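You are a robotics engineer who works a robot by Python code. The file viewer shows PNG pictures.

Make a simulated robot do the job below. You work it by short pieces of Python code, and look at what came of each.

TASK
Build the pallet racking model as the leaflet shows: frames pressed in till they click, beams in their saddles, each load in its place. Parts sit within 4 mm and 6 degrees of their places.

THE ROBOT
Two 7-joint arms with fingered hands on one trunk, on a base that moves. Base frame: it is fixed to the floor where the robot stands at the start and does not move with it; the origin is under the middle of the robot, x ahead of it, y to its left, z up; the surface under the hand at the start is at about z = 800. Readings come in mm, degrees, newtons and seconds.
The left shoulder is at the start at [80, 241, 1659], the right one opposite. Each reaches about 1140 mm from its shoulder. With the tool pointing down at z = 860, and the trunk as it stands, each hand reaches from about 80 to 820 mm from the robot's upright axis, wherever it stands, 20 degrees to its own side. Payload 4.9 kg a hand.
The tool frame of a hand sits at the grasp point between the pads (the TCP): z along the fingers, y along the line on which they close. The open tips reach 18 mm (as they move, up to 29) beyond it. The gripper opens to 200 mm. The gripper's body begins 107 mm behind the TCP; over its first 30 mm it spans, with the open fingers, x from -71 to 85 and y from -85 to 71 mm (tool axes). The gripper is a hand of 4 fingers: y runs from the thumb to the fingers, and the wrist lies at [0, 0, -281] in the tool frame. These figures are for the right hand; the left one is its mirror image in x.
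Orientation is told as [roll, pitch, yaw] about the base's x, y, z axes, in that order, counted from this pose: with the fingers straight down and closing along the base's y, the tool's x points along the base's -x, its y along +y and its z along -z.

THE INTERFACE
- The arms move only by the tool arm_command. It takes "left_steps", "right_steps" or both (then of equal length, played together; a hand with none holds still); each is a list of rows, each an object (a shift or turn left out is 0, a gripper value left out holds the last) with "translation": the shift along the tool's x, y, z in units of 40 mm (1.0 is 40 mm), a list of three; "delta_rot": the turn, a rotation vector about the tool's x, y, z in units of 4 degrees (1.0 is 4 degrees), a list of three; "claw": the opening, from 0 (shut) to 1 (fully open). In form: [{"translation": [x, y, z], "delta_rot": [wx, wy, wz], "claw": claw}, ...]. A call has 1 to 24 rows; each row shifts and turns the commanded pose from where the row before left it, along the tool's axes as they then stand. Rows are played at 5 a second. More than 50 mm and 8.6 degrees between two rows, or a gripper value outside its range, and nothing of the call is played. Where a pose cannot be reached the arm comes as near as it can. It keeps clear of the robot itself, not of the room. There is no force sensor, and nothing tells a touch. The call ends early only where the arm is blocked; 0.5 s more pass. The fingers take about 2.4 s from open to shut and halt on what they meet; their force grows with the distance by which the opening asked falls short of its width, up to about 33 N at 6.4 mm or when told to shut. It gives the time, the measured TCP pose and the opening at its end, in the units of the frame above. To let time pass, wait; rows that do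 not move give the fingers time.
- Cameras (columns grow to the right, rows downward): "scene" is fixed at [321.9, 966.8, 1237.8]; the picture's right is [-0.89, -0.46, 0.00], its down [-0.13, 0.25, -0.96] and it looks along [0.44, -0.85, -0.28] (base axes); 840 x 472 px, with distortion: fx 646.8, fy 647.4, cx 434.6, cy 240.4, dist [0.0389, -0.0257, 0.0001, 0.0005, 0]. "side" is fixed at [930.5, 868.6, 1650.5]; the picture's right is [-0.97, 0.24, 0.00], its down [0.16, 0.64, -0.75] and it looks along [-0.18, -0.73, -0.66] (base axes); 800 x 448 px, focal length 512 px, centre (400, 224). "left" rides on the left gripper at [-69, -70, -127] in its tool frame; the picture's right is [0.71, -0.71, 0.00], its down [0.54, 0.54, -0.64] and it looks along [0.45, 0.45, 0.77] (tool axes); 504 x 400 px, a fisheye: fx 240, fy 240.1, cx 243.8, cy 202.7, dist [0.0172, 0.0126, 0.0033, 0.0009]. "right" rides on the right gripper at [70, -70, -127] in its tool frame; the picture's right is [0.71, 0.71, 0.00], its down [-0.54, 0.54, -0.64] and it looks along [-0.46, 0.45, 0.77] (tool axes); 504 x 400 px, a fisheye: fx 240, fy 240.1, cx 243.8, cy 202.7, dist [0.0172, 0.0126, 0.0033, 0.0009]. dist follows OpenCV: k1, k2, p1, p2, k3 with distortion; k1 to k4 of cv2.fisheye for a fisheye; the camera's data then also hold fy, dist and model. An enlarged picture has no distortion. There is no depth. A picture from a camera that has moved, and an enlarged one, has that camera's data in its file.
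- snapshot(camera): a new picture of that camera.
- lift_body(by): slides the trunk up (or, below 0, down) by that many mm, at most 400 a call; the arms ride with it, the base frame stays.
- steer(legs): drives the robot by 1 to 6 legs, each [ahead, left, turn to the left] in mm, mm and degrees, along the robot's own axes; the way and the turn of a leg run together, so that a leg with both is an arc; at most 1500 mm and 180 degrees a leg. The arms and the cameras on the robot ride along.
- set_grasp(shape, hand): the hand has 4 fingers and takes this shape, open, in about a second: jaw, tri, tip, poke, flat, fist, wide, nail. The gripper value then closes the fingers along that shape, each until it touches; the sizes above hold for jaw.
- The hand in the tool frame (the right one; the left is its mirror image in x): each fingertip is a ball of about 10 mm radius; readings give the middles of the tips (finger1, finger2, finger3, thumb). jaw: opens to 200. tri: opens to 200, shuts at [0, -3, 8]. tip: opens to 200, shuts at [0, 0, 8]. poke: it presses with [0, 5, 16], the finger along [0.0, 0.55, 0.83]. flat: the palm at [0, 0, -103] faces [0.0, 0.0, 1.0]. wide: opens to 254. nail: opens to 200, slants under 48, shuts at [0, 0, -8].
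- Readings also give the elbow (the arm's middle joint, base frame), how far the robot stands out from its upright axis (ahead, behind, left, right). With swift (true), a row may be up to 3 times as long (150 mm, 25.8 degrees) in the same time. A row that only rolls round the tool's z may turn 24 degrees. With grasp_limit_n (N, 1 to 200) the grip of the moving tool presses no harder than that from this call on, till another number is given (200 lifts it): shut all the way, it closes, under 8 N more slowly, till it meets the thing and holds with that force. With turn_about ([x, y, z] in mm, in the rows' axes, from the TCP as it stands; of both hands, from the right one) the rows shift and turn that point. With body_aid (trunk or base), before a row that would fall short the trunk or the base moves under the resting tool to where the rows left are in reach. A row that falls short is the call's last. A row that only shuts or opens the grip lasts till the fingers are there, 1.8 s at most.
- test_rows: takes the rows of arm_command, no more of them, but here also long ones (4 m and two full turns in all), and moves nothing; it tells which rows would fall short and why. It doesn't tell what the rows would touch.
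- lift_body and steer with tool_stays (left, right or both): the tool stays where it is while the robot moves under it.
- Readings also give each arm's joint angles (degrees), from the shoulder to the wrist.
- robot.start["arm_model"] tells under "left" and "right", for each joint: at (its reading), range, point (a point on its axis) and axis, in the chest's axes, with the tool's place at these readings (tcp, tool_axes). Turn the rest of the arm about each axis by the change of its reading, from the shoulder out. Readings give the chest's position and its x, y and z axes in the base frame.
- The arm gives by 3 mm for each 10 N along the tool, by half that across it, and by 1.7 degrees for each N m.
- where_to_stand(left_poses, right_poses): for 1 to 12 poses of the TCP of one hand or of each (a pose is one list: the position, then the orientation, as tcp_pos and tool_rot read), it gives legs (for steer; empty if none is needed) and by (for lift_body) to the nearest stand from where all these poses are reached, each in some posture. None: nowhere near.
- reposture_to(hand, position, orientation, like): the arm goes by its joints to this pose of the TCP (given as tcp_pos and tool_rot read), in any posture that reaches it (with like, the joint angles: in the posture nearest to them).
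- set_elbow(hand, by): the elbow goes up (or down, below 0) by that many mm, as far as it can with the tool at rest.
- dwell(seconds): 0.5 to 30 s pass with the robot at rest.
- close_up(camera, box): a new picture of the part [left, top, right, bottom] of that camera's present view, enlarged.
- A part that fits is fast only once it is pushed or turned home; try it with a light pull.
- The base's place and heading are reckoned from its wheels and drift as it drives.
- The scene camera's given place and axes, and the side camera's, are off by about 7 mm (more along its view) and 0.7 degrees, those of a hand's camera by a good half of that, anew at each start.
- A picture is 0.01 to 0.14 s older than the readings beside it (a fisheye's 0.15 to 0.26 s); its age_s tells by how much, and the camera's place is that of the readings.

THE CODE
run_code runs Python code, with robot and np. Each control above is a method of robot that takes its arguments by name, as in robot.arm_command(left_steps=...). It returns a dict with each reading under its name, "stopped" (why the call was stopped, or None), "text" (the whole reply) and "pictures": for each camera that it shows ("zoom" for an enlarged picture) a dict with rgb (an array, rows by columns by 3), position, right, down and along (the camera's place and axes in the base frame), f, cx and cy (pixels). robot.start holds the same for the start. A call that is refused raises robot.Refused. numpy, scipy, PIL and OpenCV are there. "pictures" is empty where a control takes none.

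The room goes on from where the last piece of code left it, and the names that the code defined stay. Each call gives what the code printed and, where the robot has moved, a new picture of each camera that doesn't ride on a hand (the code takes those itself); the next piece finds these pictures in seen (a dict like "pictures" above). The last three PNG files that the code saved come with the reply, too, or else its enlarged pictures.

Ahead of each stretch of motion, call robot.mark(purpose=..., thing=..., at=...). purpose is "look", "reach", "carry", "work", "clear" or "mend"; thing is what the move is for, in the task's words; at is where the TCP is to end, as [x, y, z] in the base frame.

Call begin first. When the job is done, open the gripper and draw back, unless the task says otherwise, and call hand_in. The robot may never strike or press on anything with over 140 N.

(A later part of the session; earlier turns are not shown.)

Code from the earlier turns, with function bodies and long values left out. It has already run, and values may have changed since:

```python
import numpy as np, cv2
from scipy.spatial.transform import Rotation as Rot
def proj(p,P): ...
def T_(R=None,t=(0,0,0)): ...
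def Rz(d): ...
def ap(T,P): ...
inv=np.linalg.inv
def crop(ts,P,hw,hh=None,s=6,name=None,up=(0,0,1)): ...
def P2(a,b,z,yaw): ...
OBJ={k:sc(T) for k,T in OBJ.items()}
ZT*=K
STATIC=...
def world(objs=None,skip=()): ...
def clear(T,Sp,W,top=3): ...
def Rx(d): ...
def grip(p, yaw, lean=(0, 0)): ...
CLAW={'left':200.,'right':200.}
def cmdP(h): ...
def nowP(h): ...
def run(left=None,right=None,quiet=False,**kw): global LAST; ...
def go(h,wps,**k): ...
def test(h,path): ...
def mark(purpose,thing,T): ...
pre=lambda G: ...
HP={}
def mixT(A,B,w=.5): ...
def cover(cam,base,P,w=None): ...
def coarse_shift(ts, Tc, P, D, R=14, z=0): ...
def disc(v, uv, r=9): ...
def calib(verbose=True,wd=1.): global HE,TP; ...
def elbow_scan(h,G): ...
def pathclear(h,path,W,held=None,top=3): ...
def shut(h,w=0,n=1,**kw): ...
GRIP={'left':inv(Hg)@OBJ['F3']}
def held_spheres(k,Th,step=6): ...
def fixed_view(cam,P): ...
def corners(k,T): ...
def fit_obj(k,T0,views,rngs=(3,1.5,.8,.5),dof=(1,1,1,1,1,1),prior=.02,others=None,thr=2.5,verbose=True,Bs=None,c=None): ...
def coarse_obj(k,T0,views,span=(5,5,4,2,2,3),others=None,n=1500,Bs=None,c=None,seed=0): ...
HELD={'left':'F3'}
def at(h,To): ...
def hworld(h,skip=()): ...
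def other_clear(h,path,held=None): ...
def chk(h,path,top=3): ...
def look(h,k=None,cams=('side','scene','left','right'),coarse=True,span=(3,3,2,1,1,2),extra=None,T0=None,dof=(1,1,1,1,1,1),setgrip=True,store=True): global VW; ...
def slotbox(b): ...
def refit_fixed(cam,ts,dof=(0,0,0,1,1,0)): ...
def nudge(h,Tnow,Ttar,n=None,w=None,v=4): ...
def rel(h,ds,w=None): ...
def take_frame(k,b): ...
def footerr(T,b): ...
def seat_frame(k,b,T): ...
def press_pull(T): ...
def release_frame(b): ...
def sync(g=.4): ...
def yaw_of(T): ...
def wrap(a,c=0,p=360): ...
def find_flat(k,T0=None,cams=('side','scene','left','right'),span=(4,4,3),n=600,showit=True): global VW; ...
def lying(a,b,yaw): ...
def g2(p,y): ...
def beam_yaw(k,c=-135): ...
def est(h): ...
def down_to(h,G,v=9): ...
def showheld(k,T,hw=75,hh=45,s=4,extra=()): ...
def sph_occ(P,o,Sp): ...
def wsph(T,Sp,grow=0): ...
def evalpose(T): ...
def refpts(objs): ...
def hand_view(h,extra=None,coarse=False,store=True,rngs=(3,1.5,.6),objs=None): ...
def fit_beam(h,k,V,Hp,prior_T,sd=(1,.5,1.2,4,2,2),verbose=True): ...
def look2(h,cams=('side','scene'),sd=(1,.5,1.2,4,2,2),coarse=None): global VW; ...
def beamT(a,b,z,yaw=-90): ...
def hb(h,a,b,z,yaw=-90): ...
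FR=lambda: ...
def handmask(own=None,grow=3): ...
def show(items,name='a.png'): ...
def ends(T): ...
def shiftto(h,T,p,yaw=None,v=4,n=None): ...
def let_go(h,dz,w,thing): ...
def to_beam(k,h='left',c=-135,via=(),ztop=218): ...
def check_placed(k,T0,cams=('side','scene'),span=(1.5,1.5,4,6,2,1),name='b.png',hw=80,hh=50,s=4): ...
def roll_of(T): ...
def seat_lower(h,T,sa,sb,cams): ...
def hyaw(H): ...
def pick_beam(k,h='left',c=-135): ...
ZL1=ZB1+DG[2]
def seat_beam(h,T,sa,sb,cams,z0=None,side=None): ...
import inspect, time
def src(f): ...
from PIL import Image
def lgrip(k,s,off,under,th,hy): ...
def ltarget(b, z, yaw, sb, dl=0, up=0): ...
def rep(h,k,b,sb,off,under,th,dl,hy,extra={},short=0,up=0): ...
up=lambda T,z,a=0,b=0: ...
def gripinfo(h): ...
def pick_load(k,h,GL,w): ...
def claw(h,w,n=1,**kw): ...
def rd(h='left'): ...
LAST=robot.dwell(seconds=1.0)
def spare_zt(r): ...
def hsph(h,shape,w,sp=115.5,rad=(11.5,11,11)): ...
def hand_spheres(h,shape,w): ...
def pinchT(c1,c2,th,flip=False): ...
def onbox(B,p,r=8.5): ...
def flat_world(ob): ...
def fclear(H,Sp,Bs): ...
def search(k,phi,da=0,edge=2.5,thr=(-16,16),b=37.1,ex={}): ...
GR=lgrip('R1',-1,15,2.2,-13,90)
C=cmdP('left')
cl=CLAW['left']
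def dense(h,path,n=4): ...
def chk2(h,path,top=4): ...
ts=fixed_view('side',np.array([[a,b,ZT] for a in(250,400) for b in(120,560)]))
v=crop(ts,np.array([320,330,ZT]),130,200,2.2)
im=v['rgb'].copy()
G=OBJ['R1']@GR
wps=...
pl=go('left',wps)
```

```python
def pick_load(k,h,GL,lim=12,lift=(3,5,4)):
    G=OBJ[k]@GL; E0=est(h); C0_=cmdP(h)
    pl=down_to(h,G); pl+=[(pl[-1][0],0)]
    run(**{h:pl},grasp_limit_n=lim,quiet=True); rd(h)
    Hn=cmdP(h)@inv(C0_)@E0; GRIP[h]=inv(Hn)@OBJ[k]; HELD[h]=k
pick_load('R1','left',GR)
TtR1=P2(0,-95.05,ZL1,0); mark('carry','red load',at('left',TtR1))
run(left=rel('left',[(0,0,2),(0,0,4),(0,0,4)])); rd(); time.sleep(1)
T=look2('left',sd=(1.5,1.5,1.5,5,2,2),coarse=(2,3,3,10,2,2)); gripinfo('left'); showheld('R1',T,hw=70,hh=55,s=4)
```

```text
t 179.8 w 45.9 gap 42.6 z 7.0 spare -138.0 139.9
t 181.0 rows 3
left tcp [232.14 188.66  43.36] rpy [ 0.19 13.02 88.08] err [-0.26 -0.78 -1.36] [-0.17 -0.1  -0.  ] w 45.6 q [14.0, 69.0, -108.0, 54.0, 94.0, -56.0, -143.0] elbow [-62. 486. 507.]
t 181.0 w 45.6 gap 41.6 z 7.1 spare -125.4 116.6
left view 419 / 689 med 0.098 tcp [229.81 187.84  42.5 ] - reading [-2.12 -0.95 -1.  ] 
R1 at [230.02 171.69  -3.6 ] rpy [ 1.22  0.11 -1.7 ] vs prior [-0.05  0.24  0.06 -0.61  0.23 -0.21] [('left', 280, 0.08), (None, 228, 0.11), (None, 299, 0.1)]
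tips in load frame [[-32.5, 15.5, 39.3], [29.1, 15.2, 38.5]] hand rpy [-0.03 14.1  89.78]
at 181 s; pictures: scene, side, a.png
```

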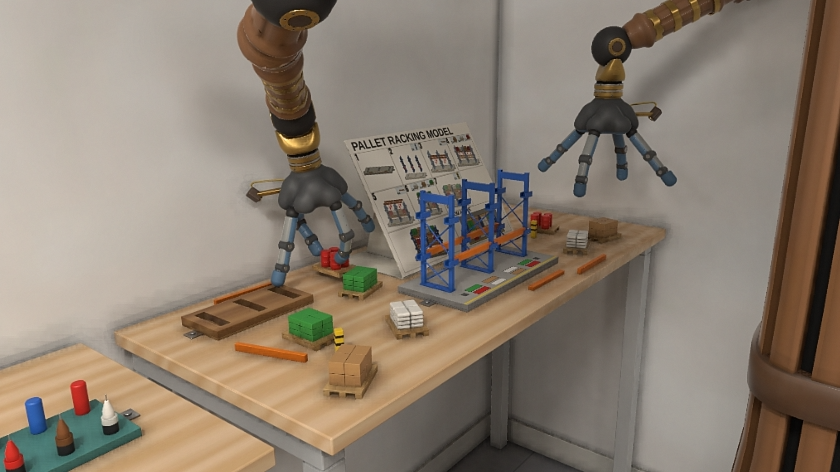

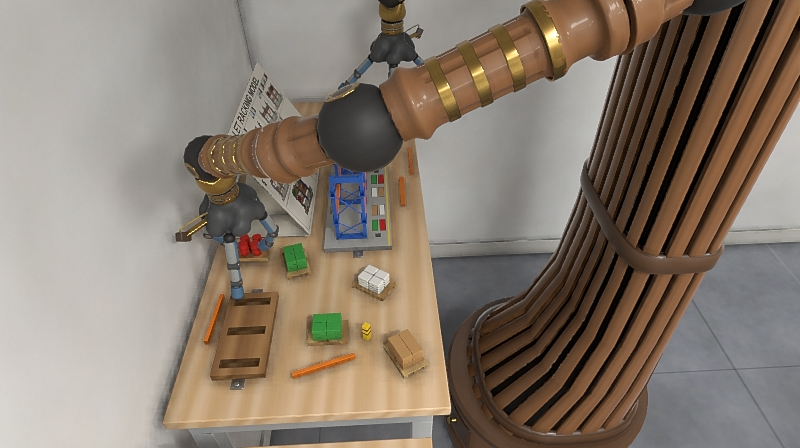

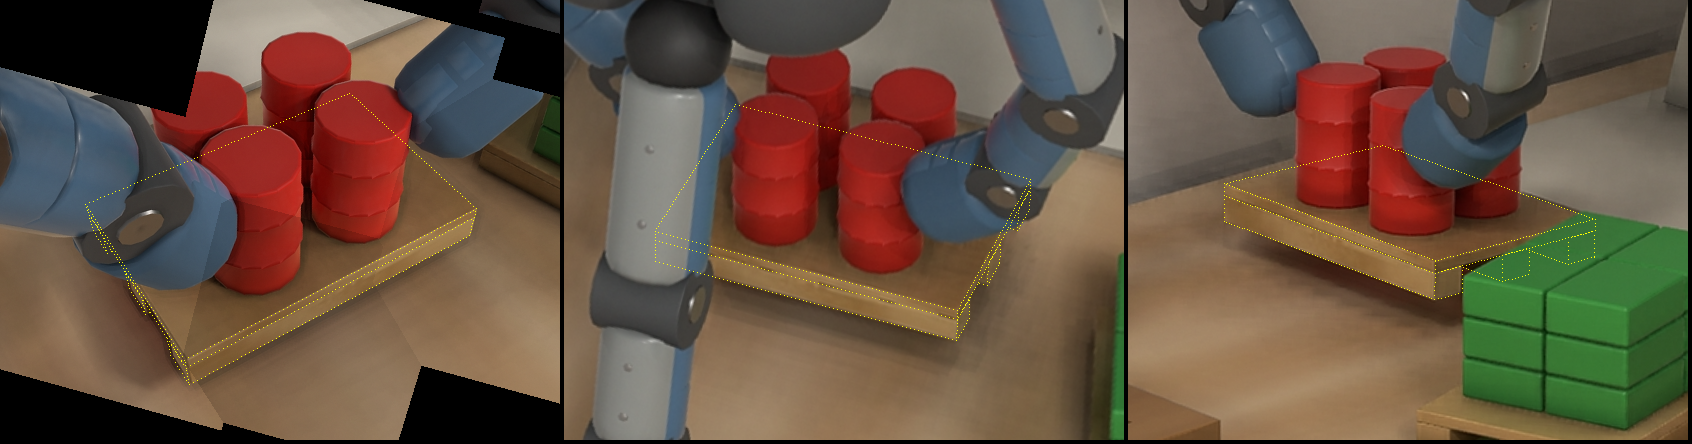

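```python
def hand_at(h,b,z,lean,yawH=90,a=0):
    """hand pose with the given lean (deg, + = body toward +b) that puts the load's middle (at the grip's height) at b, and its grip point where it would be for a level load with bottom z"""
    p=ap(inv(GRIP[h]),[0,0,7]); k=HELD[h]
    sy=1 if abs(wrap(hyaw(inv(GRIP[h]))-yawH))<90 else -1
    return grip((a+sy*p[0],b+sy*p[1],z+p[2]-1),yawH,(-lean,0))
C=cmdP('left')
Hh=hand_at('left',-86,158,20)
wps=[(up(C,14,0,62),None,24,20),(up(C,120,-70,85),None,44,70),(up(hand_at('left',130,222,16),0,20),None,46,70),(up(Hh,62),None,46,35),(Hh,None,20,0)]
pl=go('left',wps); chk2('left',pl,6); test('left',pl)
```

```text
left 20 rows [(2.4, 'holder', 2.5, 0.0), (12.3, 'held-F3', 18.5), (12.6, 'held-table', 0.0), (13.0, 'held-F1', 9.5), (17.6, 'table', 2.5, 0.0), (18.1, 'wall', 5.0, 0.0)] other hand 97.8
every row is in reach
left fingertips at the last pose, as now bent (base frame): [[828.0, -121.0, 972.0], [774.0, -233.0, 1010.0], [785.0, -346.0, 1051.0], [835.0, -244.0, 1009.0]]
at 181 s; pictures: scene, side
```

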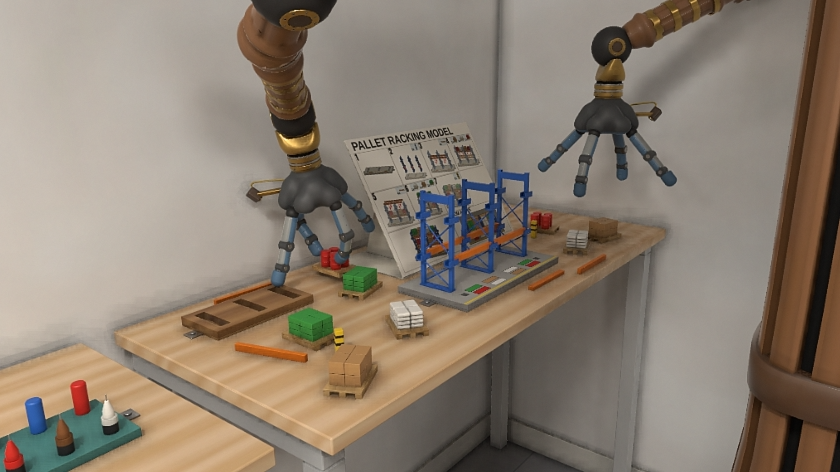

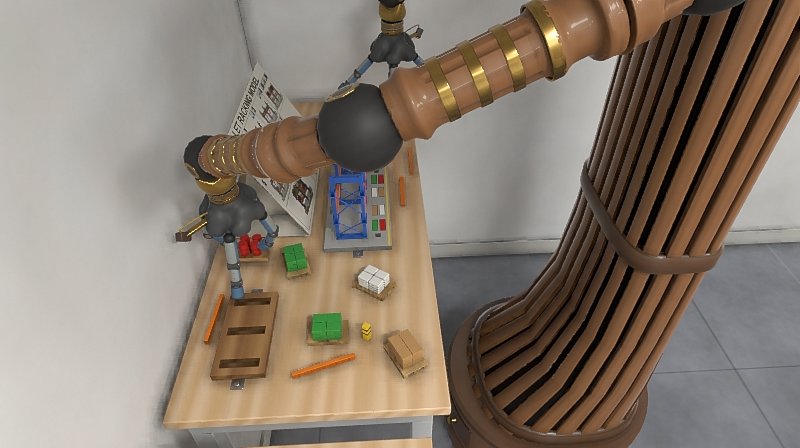

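```python
wps=[(up(C,10,0,12),None,16,8),(up(C,24,0,66),None,26,20),(up(C,135,-70,90),None,44,70),(up(hand_at('left',140,232,16),0,20),None,46,70),(up(Hh,66),None,46,35),(Hh,None,20,0)]
pl=go('left',wps); chk2('left',pl,5); run(left=pl); time.sleep(1); sync(); rd()
T=look2('left',cams=('side','scene','right'),sd=(1.5,1.5,1.5,8,2,2),coarse=(2,4,4,12,2,2)); gripinfo('left'); showheld('R1',T,hw=70,hh=55,s=3.4)
```

```text
left 20 rows [(3.5, 'holder', 2.5, 0.0), (12.3, 'held-F3', 18.5), (13.8, 'held-table', 0.0), (18.1, 'wall', 5.0, 0.0), (18.8, 'table', 2.5, 0.0)] other hand 97.7
t 185.4 rows 20
left tcp [ -2.08 -67.87 203.01] rpy [ 0.09 19.82 89.98] err [-1.3  -0.02 -0.46] [-0.09 -0.18  0.02] w 45.6 q [6.0, 80.0, -107.0, 95.0, 77.0, -55.0, -88.0] elbow [-33. 429. 586.]
t 185.4 w 45.6 gap 42.2 z 7.0 spare -125.4 115.2
left view 931 / 1001 med 0.097 tcp [ -2.88 -68.83 203.98] - reading [-1.24 -1.4   0.3 ] 
right view 704 / 739 med 0.097 tcp [-120.67 -306.31  146.2 ] - reading [ 0.99  1.01 -1.21] 
R1 at [ -2.08 -92.1  157.28] rpy [-4.72  1.39 -0.65] vs prior [ 0.15 -0.58 -0.53  0.15  0.62 -0.18] [('left', 235, 0.08), (None, 225, 0.19), (None, 280, 0.16)]
tips in load frame [[-33.7, 17.2, 41.3], [28.5, 17.8, 42.1]] hand rpy [-1.25 15.07 90.16]
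at 185 s; pictures: scene, side, a.png
```

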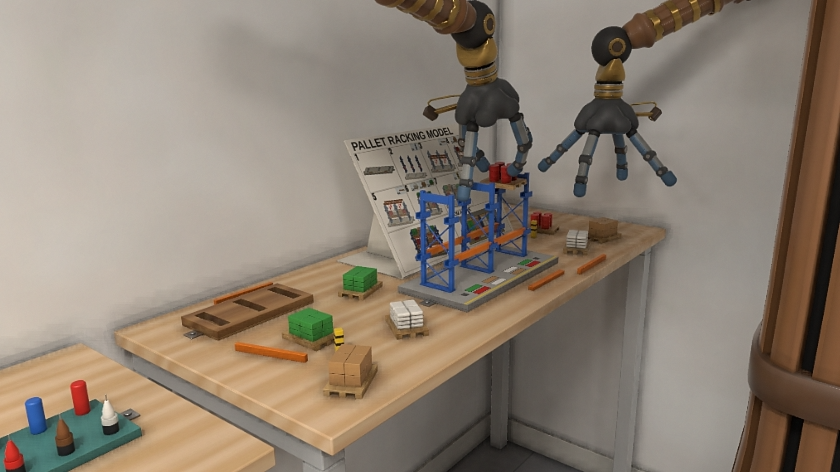

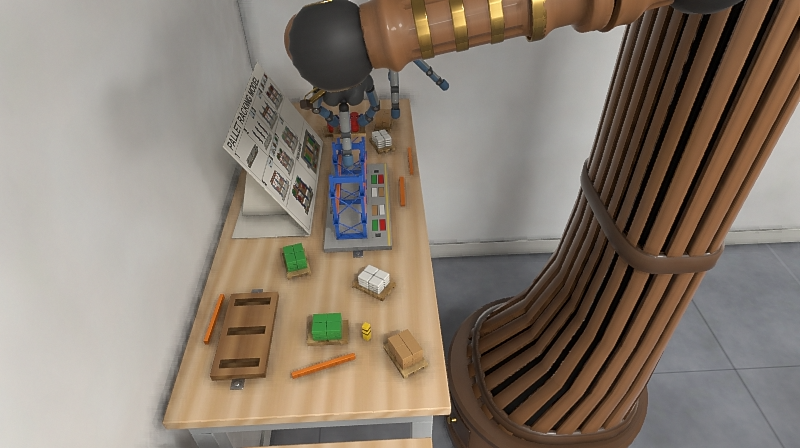

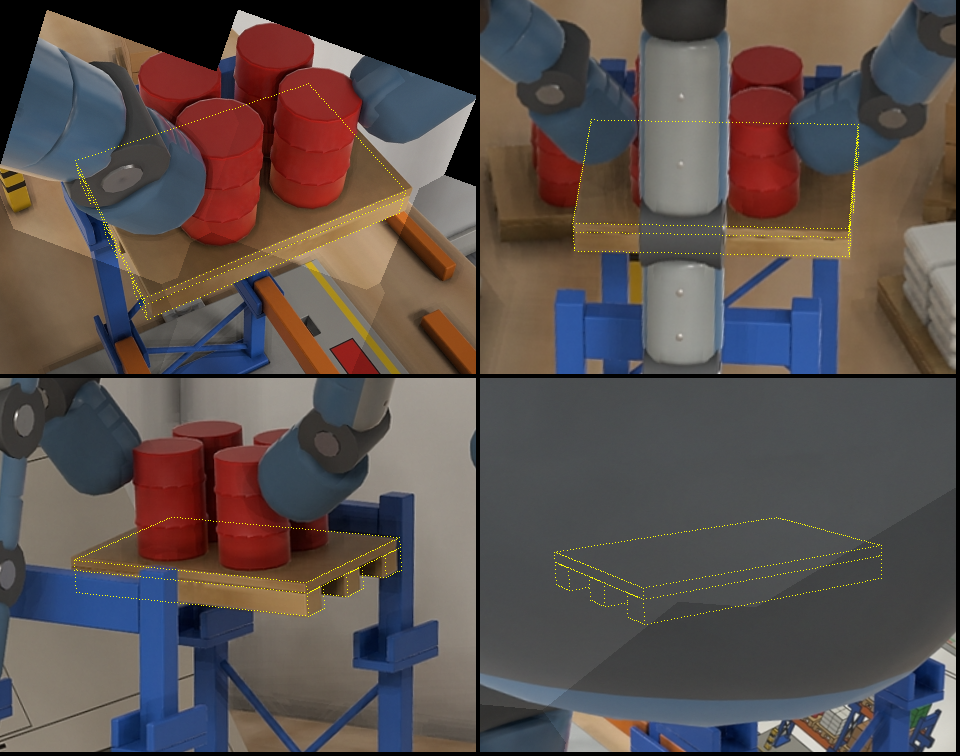

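```python
def lpose(T,b,z,roll=None,a=0):
    y=wrap(0,yaw_of(T),180); r=Rot.from_matrix(T[:3,:3]@Rz(-y)).as_euler('xyz',degrees=True)[0] if roll is None else roll
    return T_(Rx(r)@Rz(y),(a,b,z))
def via_load(h,T,items):
    D=inv(T)@cmdP(h); return go(h,[(Tt@D,None,v,bl) for Tt,v,bl in items])
pl=via_load('left',T,[(lpose(T,-85.5,148),14,5),(lpose(T,-85.5,108),22,10),(lpose(T,-94,86),16,8),(lpose(T,-94.8,69.5),10,0)])
# clearance judged from the measured pose
E=HP['left']@inv(cmdP('left')); chk2('left',[(E@p,w) for p,w in pl],6)
run(left=pl,grasp_limit_n=6); rd()
T=look2('left',cams=('side','scene'),sd=(1.5,2,2,8,2,2),coarse=(2,4,4,8,2,2)); gripinfo('left'); showheld('R1',T,hw=70,hh=55,s=4)
print(clear(HP['left'],hand_spheres('left','tip',42),world(skip=('R1',)),4))
```

```text
left 7 rows [(3.9, 'held-B5', 6.75), (4.3, 'held-B6', 6.75), (6.0, 'held-F3', 1.5), (7.7, 'F2', 2.0, 6.75), (8.3, 'F3', 0.0, 6.75), (17.7, 'B1', 2.5, 6.75)] other hand 99.3
t 187.2 rows 7
left tcp [ -0.03 -69.45 114.71] rpy [-1.31 20.22 89.98] err [ 0.4   0.92 -1.07] [-0.16  0.26  0.13] w 44.8 q [4.0, 74.0, -111.0, 89.0, 70.0, -50.0, -88.0] elbow [-45. 412. 537.]
t 187.2 w 44.8 gap 42.4 z 8.1 spare -125.4 115.0
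left view 749 / 801 med 0.081 tcp [ -1.72 -71.88 115.49] - reading [-1.28 -1.82  0.26] 
R1 at [ -0.5  -94.21  69.56] rpy [-4.91 -1.53  0.11] vs prior [-0.11  0.13  0.18 -0.57 -0.17  0.28] [('left', 186, 0.12), (None, 152, 0.2), (None, 327, 0.12)]
tips in load frame [[-31.8, 15.5, 40.4], [30.6, 16.3, 39.5]] hand rpy [ 0.35 15.16 90.43]
[(7.1, 'F2', 2.0), (8.3, 'F3', 0.0), (18.4, 'B1', 2.5), (21.6, 'B4', 2.5)]
at 187 s; pictures: scene, side, a.png
```

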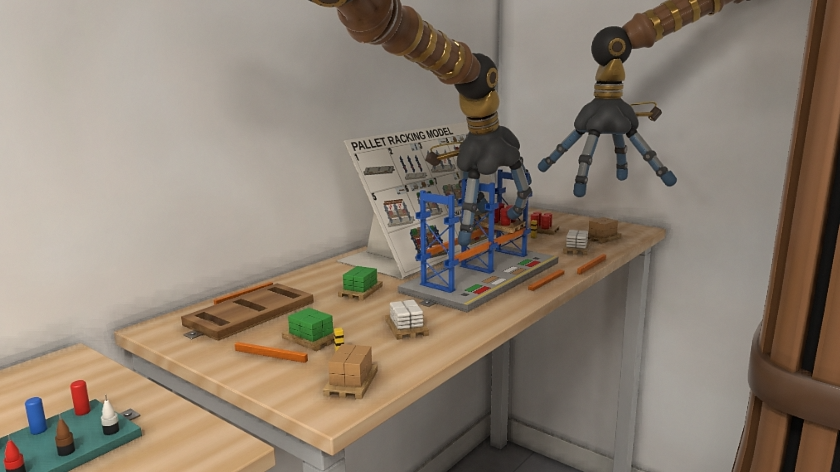

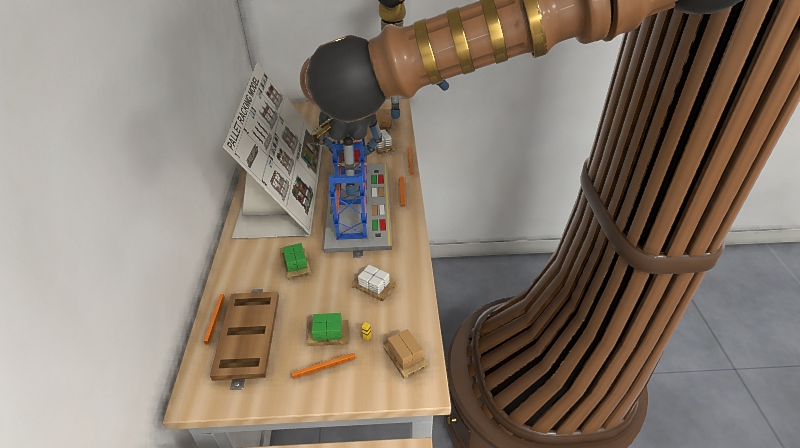

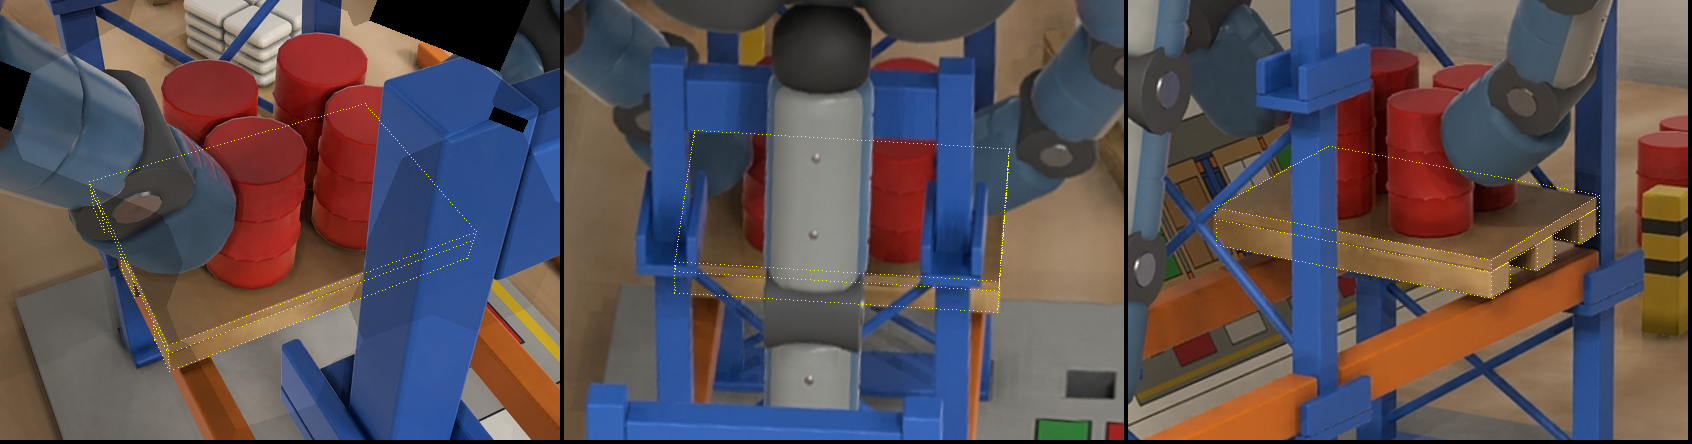

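```python
Tt=lpose(T,-95.0,ZL1+1.5,roll=-3.4)
pl=nudge('left',T,Tt,n=3); E=HP['left']@inv(cmdP('left')); print(clear(E@pl[-1][0],hand_spheres('left','tip',42),world(skip=('R1',)),3))
run(left=pl,quiet=True)
mark('clear','red load',up(cmdP('left'),120))
claw('left',51); HELD['left']=None; OBJ['R1']=P2(0,-95,ZL1,0); rd(); time.sleep(1)
T=check_placed('R1',OBJ['R1'],cams=('side','scene','left'),span=(3,3,1,1,1,3),hw=70,hh=55)
```

```text
[(3.1, 'F2', 2.0), (7.2, 'F3', 0.0), (18.9, 'B1', 2.5)]
t 189.4 cmd 51 w 49.7 gap 50.6 z 7.6 spare 139.3 -8.0
t 189.4 w 49.7 gap 50.6 z 7.6 spare -141.7 136.9
left view 754 / 798 med 0.093 tcp [ -0.04 -73.89 110.5 ] - reading [-0.55 -0.91 -1.41] 
R1 at [  0.63 -92.65  63.96] rpy [0.17 0.05 1.05] moved [ 0.01  0.07 -0.14  0.16  0.22 -0.22] [(124, 0.18), (261, 0.08), (165, 0.06)]
at 189 s; pictures: scene, side, b.png
```

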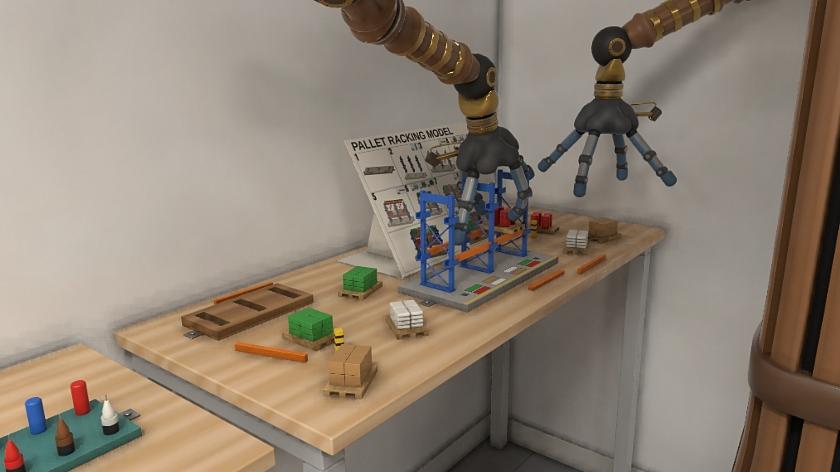

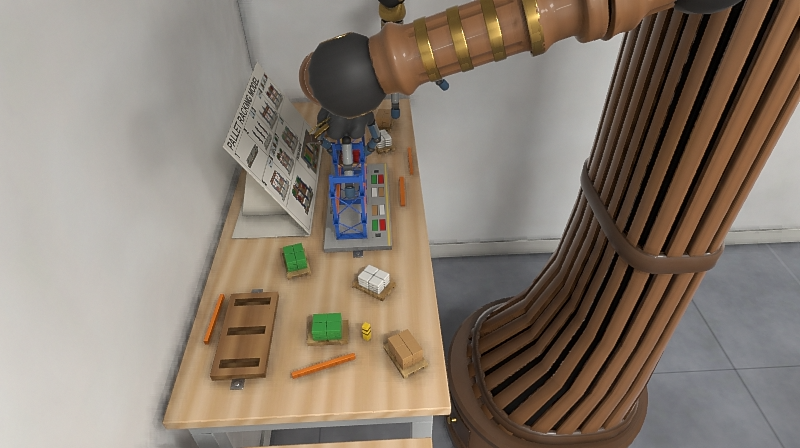

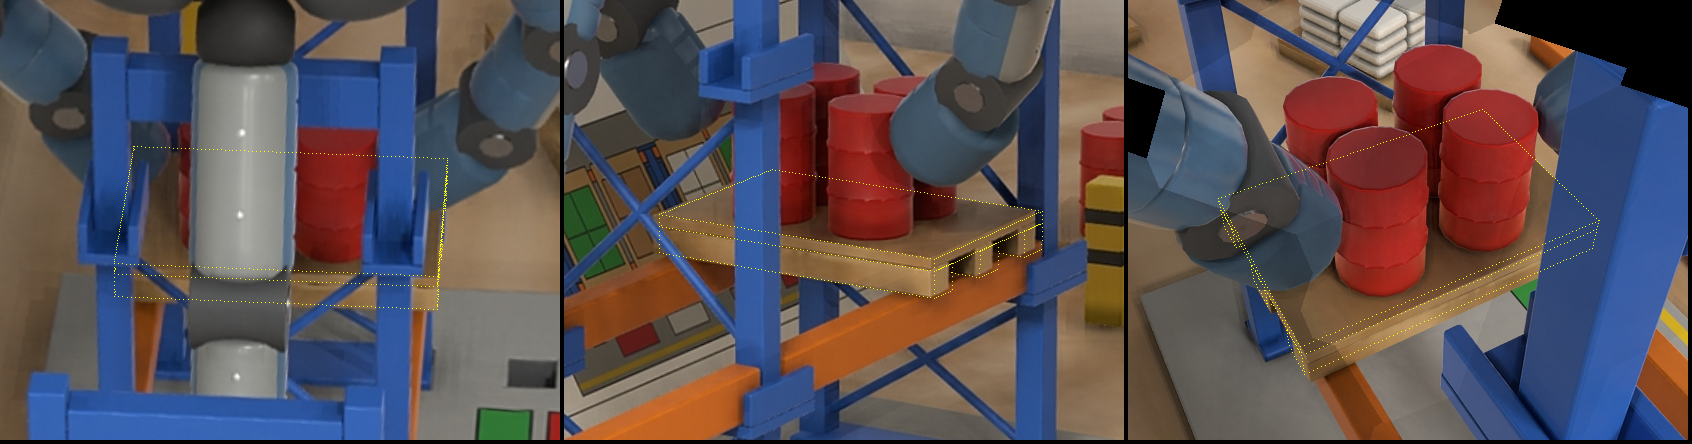

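```python
OBJ['R1']=T.copy(); H=HP['left']; E=H@inv(cmdP('left')); pc=ap(H,[0,0,7.5]); print(pc)
Hn=grip((0.6,pc[1]+.2,pc[2]+.4),90.6,(-21,0)); mark('work','red load',up(Hn,0,0,-2.5))
p1=[(inv(E)@mixT(H,Hn,.5),51),(inv(E)@Hn,51),(inv(E)@Hn,0)]
run(left=p1,grasp_limit_n=6,quiet=True); rd(); w0=LAST['left_grip_width']
M=T_(t=(-.5,-2.5,0))@T_(t=pc)@T_(Rz(-.7))@T_(t=-pc); C=cmdP('left')
run(left=[(mixT(C,M@C,.5),0),(M@C,0)],quiet=True); rd(); w0=(w0+LAST['left_grip_width'])/2
claw('left',round(w0+4,1)); rd(); time.sleep(1)
T=check_placed('R1',P2(0,-95,ZL1,0),cams=('side','scene','left'),span=(3,3,1,1,1,3),hw=70,hh=55)
```

```text
[ -0.04 -76.26 103.38]
t 191.3 w 44.9 gap 42.7 z 7.8 spare -135.5 134.2
t 192.2 w 44.9 gap 42.7 z 7.8 spare -117.4 119.1
t 192.9 cmd 48.9 w 47.0 gap 47.8 z 8.6 spare 117.4 4.8
t 192.9 w 47.0 gap 47.8 z 8.6 spare -117.4 117.3
left view 717 / 772 med 0.094 tcp [ -0.17 -76.6  110.46] - reading [-1.85 -1.29 -0.77] 
R1 at [  1.09 -95.94  64.04] rpy [ 0.17  0.07 -0.37] moved [-0.09 -0.23 -0.24 -0.14  0.45 -0.31] [(119, 0.22), (261, 0.09), (179, 0.1)]
at 193 s; pictures: scene, side, b.png
```

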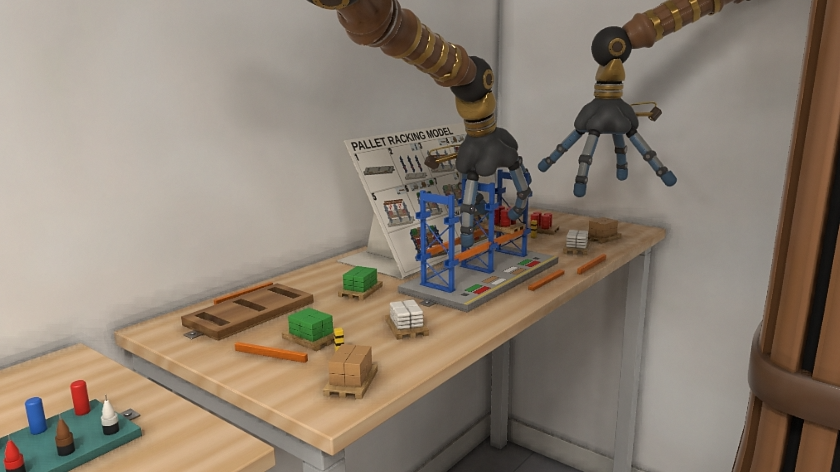

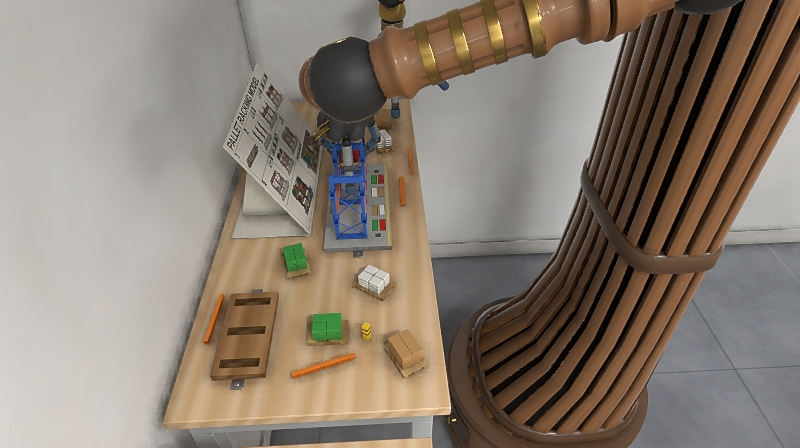

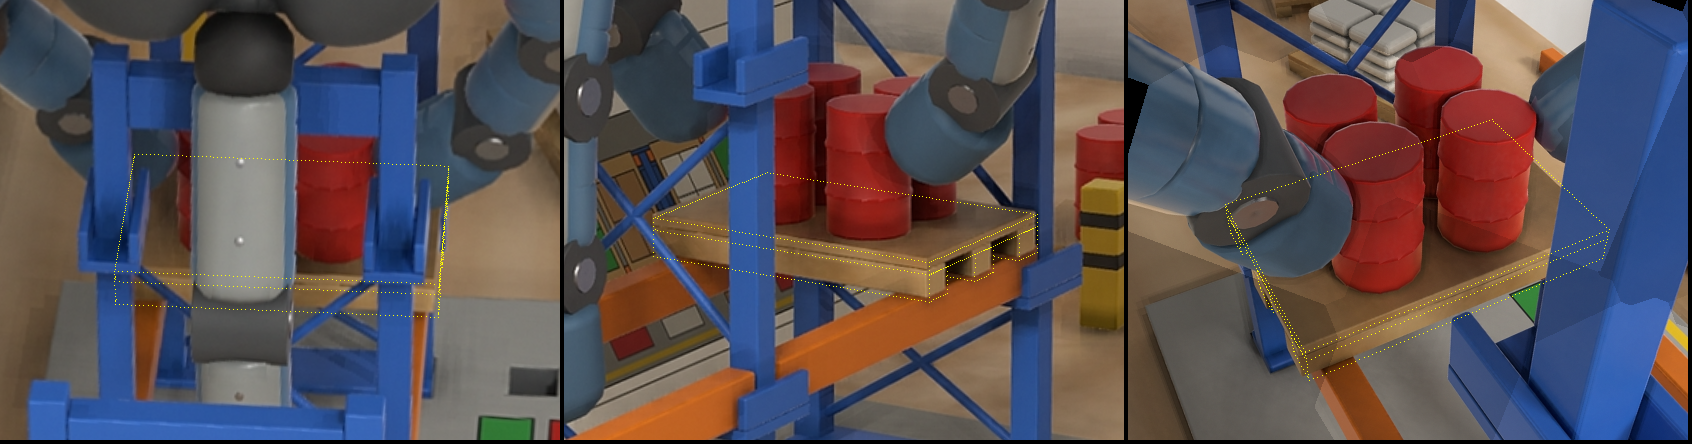

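```python
OBJ['R1']=P2(T[0,3],T[1,3],ZL1,yaw_of(T))
find_flat('R2',cams=('side','scene','right'),span=(6,6,4),showit=False); find_flat('W1',cams=('side','scene'),showit=False)
GW=lgrip('W1',1,16.5,1.8,-17,-90); GR2=lgrip('R2',1,14.5,2.2,-19,-90)
GWp=OBJ['W1']@GW; GRp=OBJ['R2']@GR2
print(clear(GWp,hand_spheres('left','tip',70),world(),3),clear(GRp,hand_spheres('right','tip',66),world(),4))
C=cmdP('left')
wl=[(up(C,12,0,3),None,12,5),(up(C,145,0,14),72,40,35),(grip((-25,170,262),160,(-8,0)),None,46,80),(up(GWp,120,0,25),None,46,50),(up(GWp,22),None,30,0)]
pL=go('left',wl); chk2('left',pL,6); test('left',pL)
Cr=cmdP('right')
wr=[(up(mixT(Cr,GRp,.62),52,0,-12),110,40,60),(up(GRp,60),72,36,20),(up(GRp,20),66,24,0)]
pR=go('right',wr); chk2('right',pR,6); test('right',pR)
```

```text
right view 582 / 625 med 0.095 tcp [-120.6  -306.31  145.89] - reading [ 1.03  0.9  -1.58] 
R2 at [  60.45 -377.5   -13.77] rpy [ 0.    0.   11.79] moved [ 0.05 -0.   -0.08] [(195, 0.17), (232, 0.16)]
  shift [ 0.19 -0.43  0.  ] 0.07
W1 at [-51.1  283.58 -13.77] rpy [  0.     0.   -34.77] moved [ 0.16 -0.32  0.13] [(395, 0.14), (393, 0.16)]
  shift [0.2  0.08 0.  ] 1.33
[(2.3, 'table', 2.5), (8.0, 'W1', 1.5), (34.0, 'F1', 4.0)] [(1.7, 'table', 2.5), (9.0, 'R2', 3.5), (55.2, 'leaflet', 1.5), (64.2, 'N2', 3.0)]
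left 28 rows [(-0.0, 'R1', 1.5, 0.0), (7.3, 'F2', 2.0, 0.0), (18.2, 'W1', 1.5, 27.75), (19.9, 'B4', 2.5, 0.0), (20.1, 'F3', 0.0, 0.0), (24.3, 'table', 2.5, 27.75)] other hand 83.9
every row is in reach
left fingertips at the last pose, as now bent (base frame): [[729.0, 27.0, 825.0], [833.0, 83.0, 857.0], [889.0, 184.0, 894.0], [786.0, 131.0, 857.0]]
right 16 rows [(16.2, 'R2', 1.5, 15.75), (21.7, 'table', 2.5, 15.75), (56.9, 'leaflet', 1.0, 15.75), (65.0, 'wall', 4.0, 14.75), (74.6, 'F3', 1.5, 2.0), (75.6, 'N2', 3.5, 9.25)] other hand 37.1
every row is in reach
right fingertips at the last pose, as now bent (base frame): [[807.0, -436.0, 927.0], [919.0, -565.0, 860.0], [813.0, -712.0, 832.0], [700.0, -570.0, 859.0]]
at 193 s; pictures: scene, side, 1537_zoom.png, 1538_zoom.png, 1539_zoom.png
```

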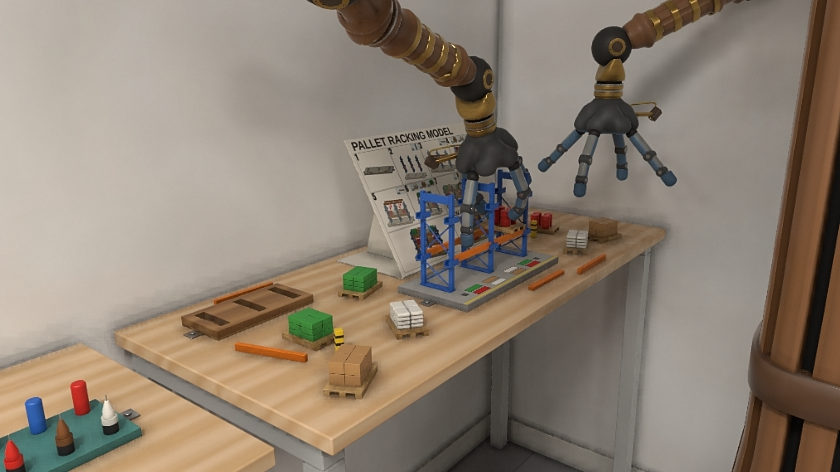

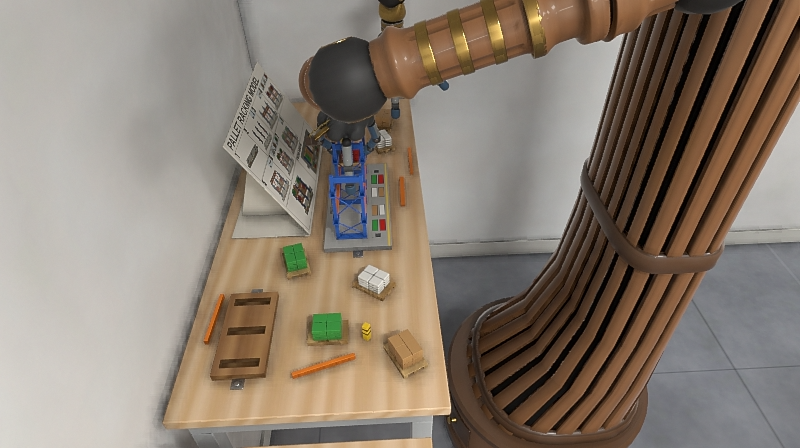

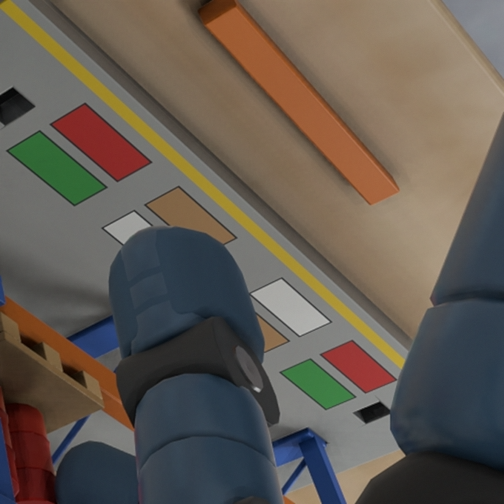

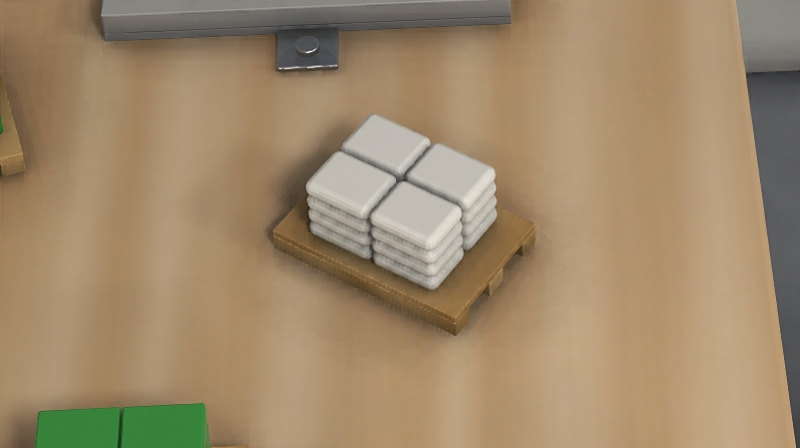

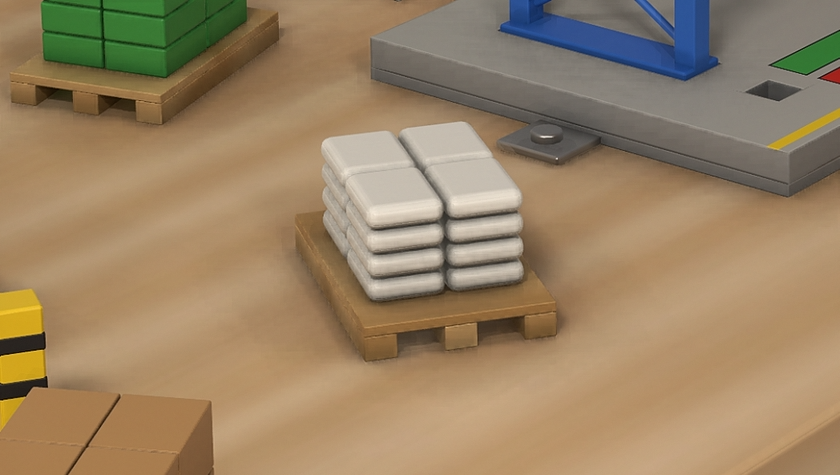

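```python
wl[0]=(up(C,12,0,3),60,12,5); pL=go('left',wl)
pR=[(cmdP('right'),200)]*9+pR
mark('reach','red load',GRp)
run(left=pL,right=pR,grasp_limit_n=200); time.sleep(1); sync(); rd('left'); rd('right')
T=find_flat('R2',cams=('side','scene','right'))
print(HP['right'][:3,3]-nowP('right')[:3,3], est('right')[:3,3]-cmdP('right')[:3,3])
```

```text
t 199.6 rows 28
left tcp [-61.19 268.65  50.47] rpy [  -0.08   17.09 -124.81] err [ 0.66  0.54 -0.81] [0.07 0.09 0.03] w 71.8 q [29.0, 66.0, -123.0, 112.0, 45.0, -87.0, 63.0] elbow [-105.  586.  477.]
right tcp [  64.65 -394.92   53.04] rpy [  0.01  18.88 -77.91] err [ 0.71 -0.68 -0.55] [ 0.09 -0.12 -0.28] w 66.6 q [69.0, 70.0, -109.0, 63.0, 99.0, -70.0, -21.0] elbow [-293. -434.  506.]
t 199.6 w 71.8 gap 72.6 z 7.9 spare -145.9 146.6
t 199.6 w 66.6 gap 65.0 z 7.6 spare 145.6 -145.8
right view 154 / 182 med 0.078 tcp [  65.74 -396.62   52.27] - reading [ 0.48 -1.86 -1.08] 
R2 at [  60.35 -377.21  -13.77] rpy [ 0.    0.   11.78] moved [ 0.17 -0.04  0.04] [(247, 0.28), (198, 0.14), (114, 0.09)]
  shift [-0.1   0.29  0.  ] -0.02
[ 1.08 -1.69 -0.77] [ 0.89 -1.18 -0.66]
at 200 s; pictures: scene, side, a.png
```

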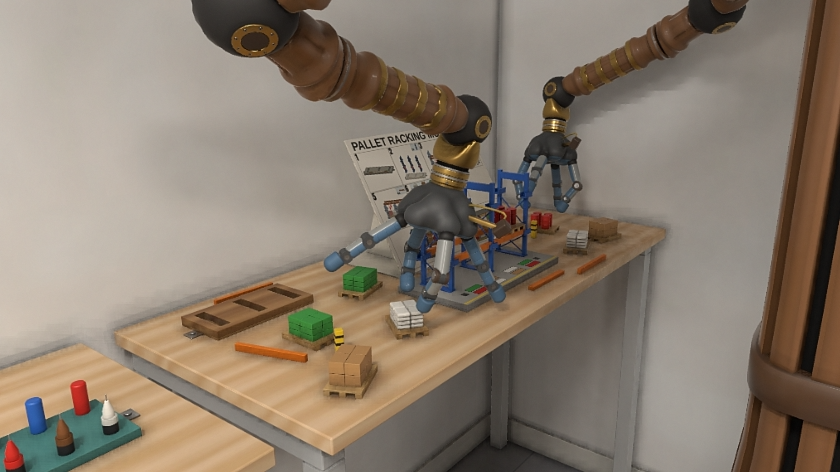

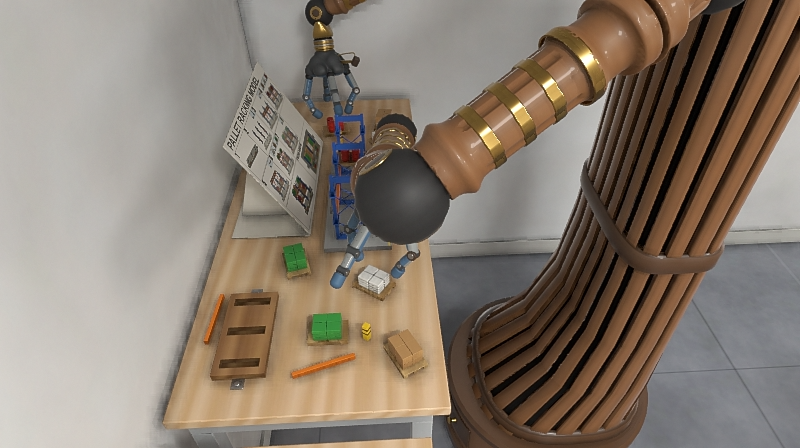

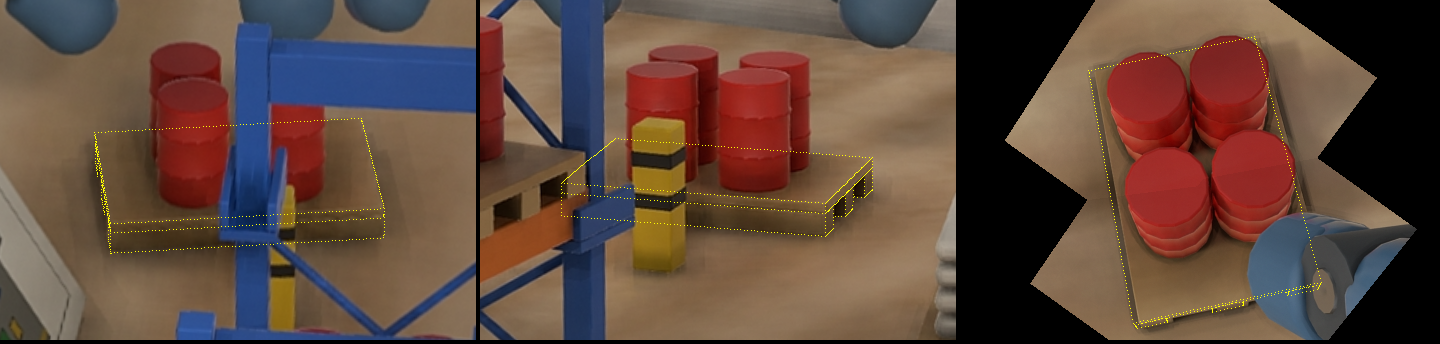

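```python
T=find_flat('W1',cams=('side','scene','left'),showit=False)
print(HP['left'][:3,3]-nowP('left')[:3,3], est('left')[:3,3]-cmdP('left')[:3,3])
mark('reach','white load',OBJ['W1']@GW)
pick_load('W1','left',GW,lim=10)
mark('carry','white load',at('left',P2(0,37.1,ZL1,180)))
run(left=rel('left',[(0,0,3),(0,0,6),(0,0,5)])); rd(); time.sleep(1)
T=look2('left',sd=(1.5,1.5,1.5,5,2,2),coarse=(2,3,3,6,2,2)); gripinfo('left'); showheld('W1',T,hw=70,hh=55,s=4)
```

```text
left view 95 / 133 med 0.037 tcp [-59.67 268.43  51.54] - reading [ 1.67 -0.16  0.8 ] 
W1 at [-51.09 283.59 -13.77] rpy [  0.     0.   -34.73] moved [-0.02 -0.43  0.17] [(394, 0.13), (365, 0.16), (254, 0.2)]
  shift [0.01 0.01 0.  ] 0.04
[ 1.52 -0.22  1.07] [1.09 0.16 0.13]
t 201.8 w 52.9 gap 49.5 z 7.8 spare -142.2 141.9
t 202.9 rows 3
left tcp [-62.83 267.12  42.67] rpy [   0.02   17.09 -124.91] err [ 0.08 -0.83 -0.47] [-0.05  0.11  0.19] w 52.8 q [29.0, 66.0, -124.0, 111.0, 45.0, -86.0, 63.0] elbow [-110.  587.  472.]
t 202.9 w 52.8 gap 49.5 z 7.8 spare -119.6 119.6
left view 137 / 153 med 0.045 tcp [-61.67 267.57  42.12] - reading [ 1.58  0.51 -0.85] 
W1 at [-51.71 282.22   0.67] rpy [ -1.72  -0.65 -35.23] vs prior [ 0.09 -0.15 -0.19  0.73 -0.07  0.29] [('left', 426, 0.16), (None, 415, 0.2), (None, 528, 0.16)]
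tips in load frame [[35.7, -16.1, 32.9], [-33.8, -16.7, 34.1]] hand rpy [ -0.82  18.79 -89.84]
at 203 s; pictures: scene, side, a.png
```

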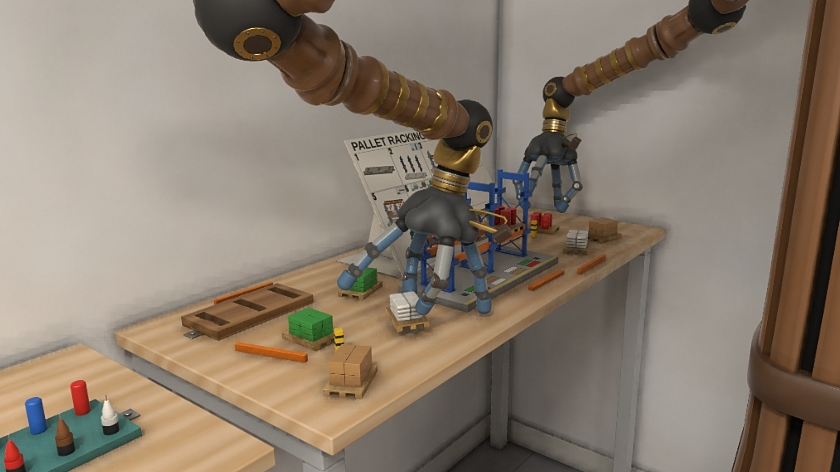

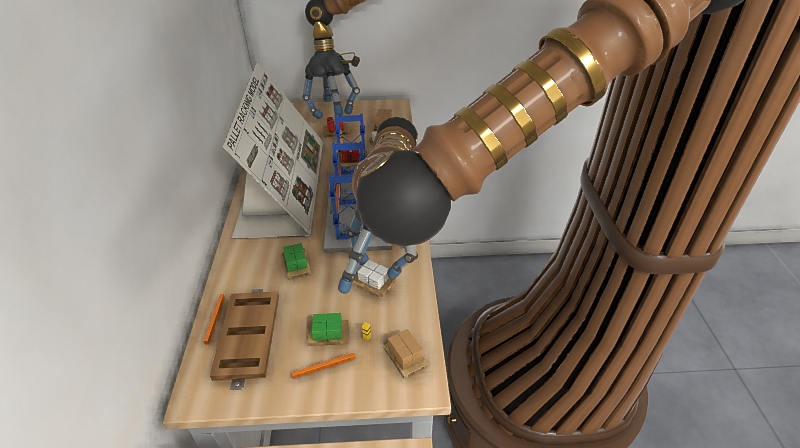

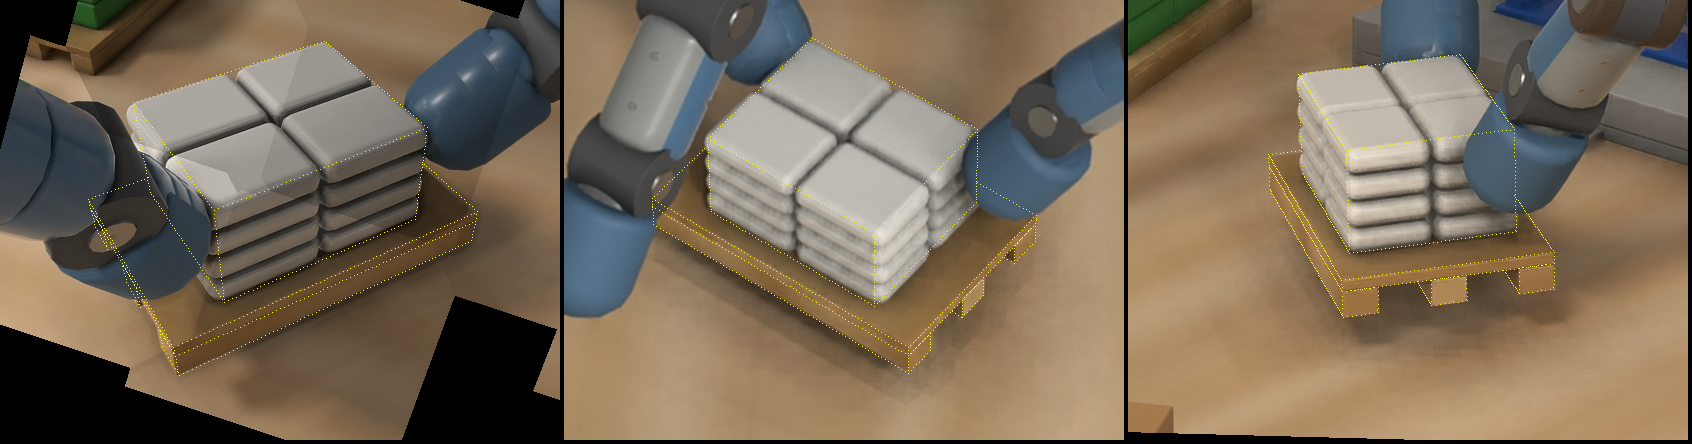

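```python
C=cmdP('left'); Hh=hand_at('left',50,158,22)
def mixp(A,B,s,p): T=mixT(A,B,s); T[:3,3]=p; return T
wps=[(mixp(C,Hh,.22,(-62,278,125)),None,40,50),(mixp(C,Hh,.62,(-35,225,272)),None,46,70),(mixp(C,Hh,1,Hh[:3,3]+(0,6,72)),None,46,30),(Hh,None,20,0)]
pl=go('left',wps); chk2('left',pl,6); test('left',pl); print([round(hyaw(p)) for p,w in pl])
```

```text
left 24 rows [(9.4, 'table', 2.5, 0.0), (15.4, 'held-table', 0.0), (18.0, 'held-F2', 23.75), (22.9, 'plate', 2.5, 0.0), (29.5, 'F1', 2.5, 23.75), (42.2, 'held-F1', 12.25)] other hand 241.9
every row is in reach
left fingertips at the last pose, as now bent (base frame): [[852.0, 6.0, 963.0], [797.0, -98.0, 1005.0], [811.0, -213.0, 1053.0], [865.0, -111.0, 1005.0]]
[-127, -132, -139, -146, -153, -160, -168, -176, 176, 168, 160, 152, 143, 135, 127, 119, 111, 102, 95, 90, 90, 90, 90, 90]
at 203 s; pictures: scene, side
```

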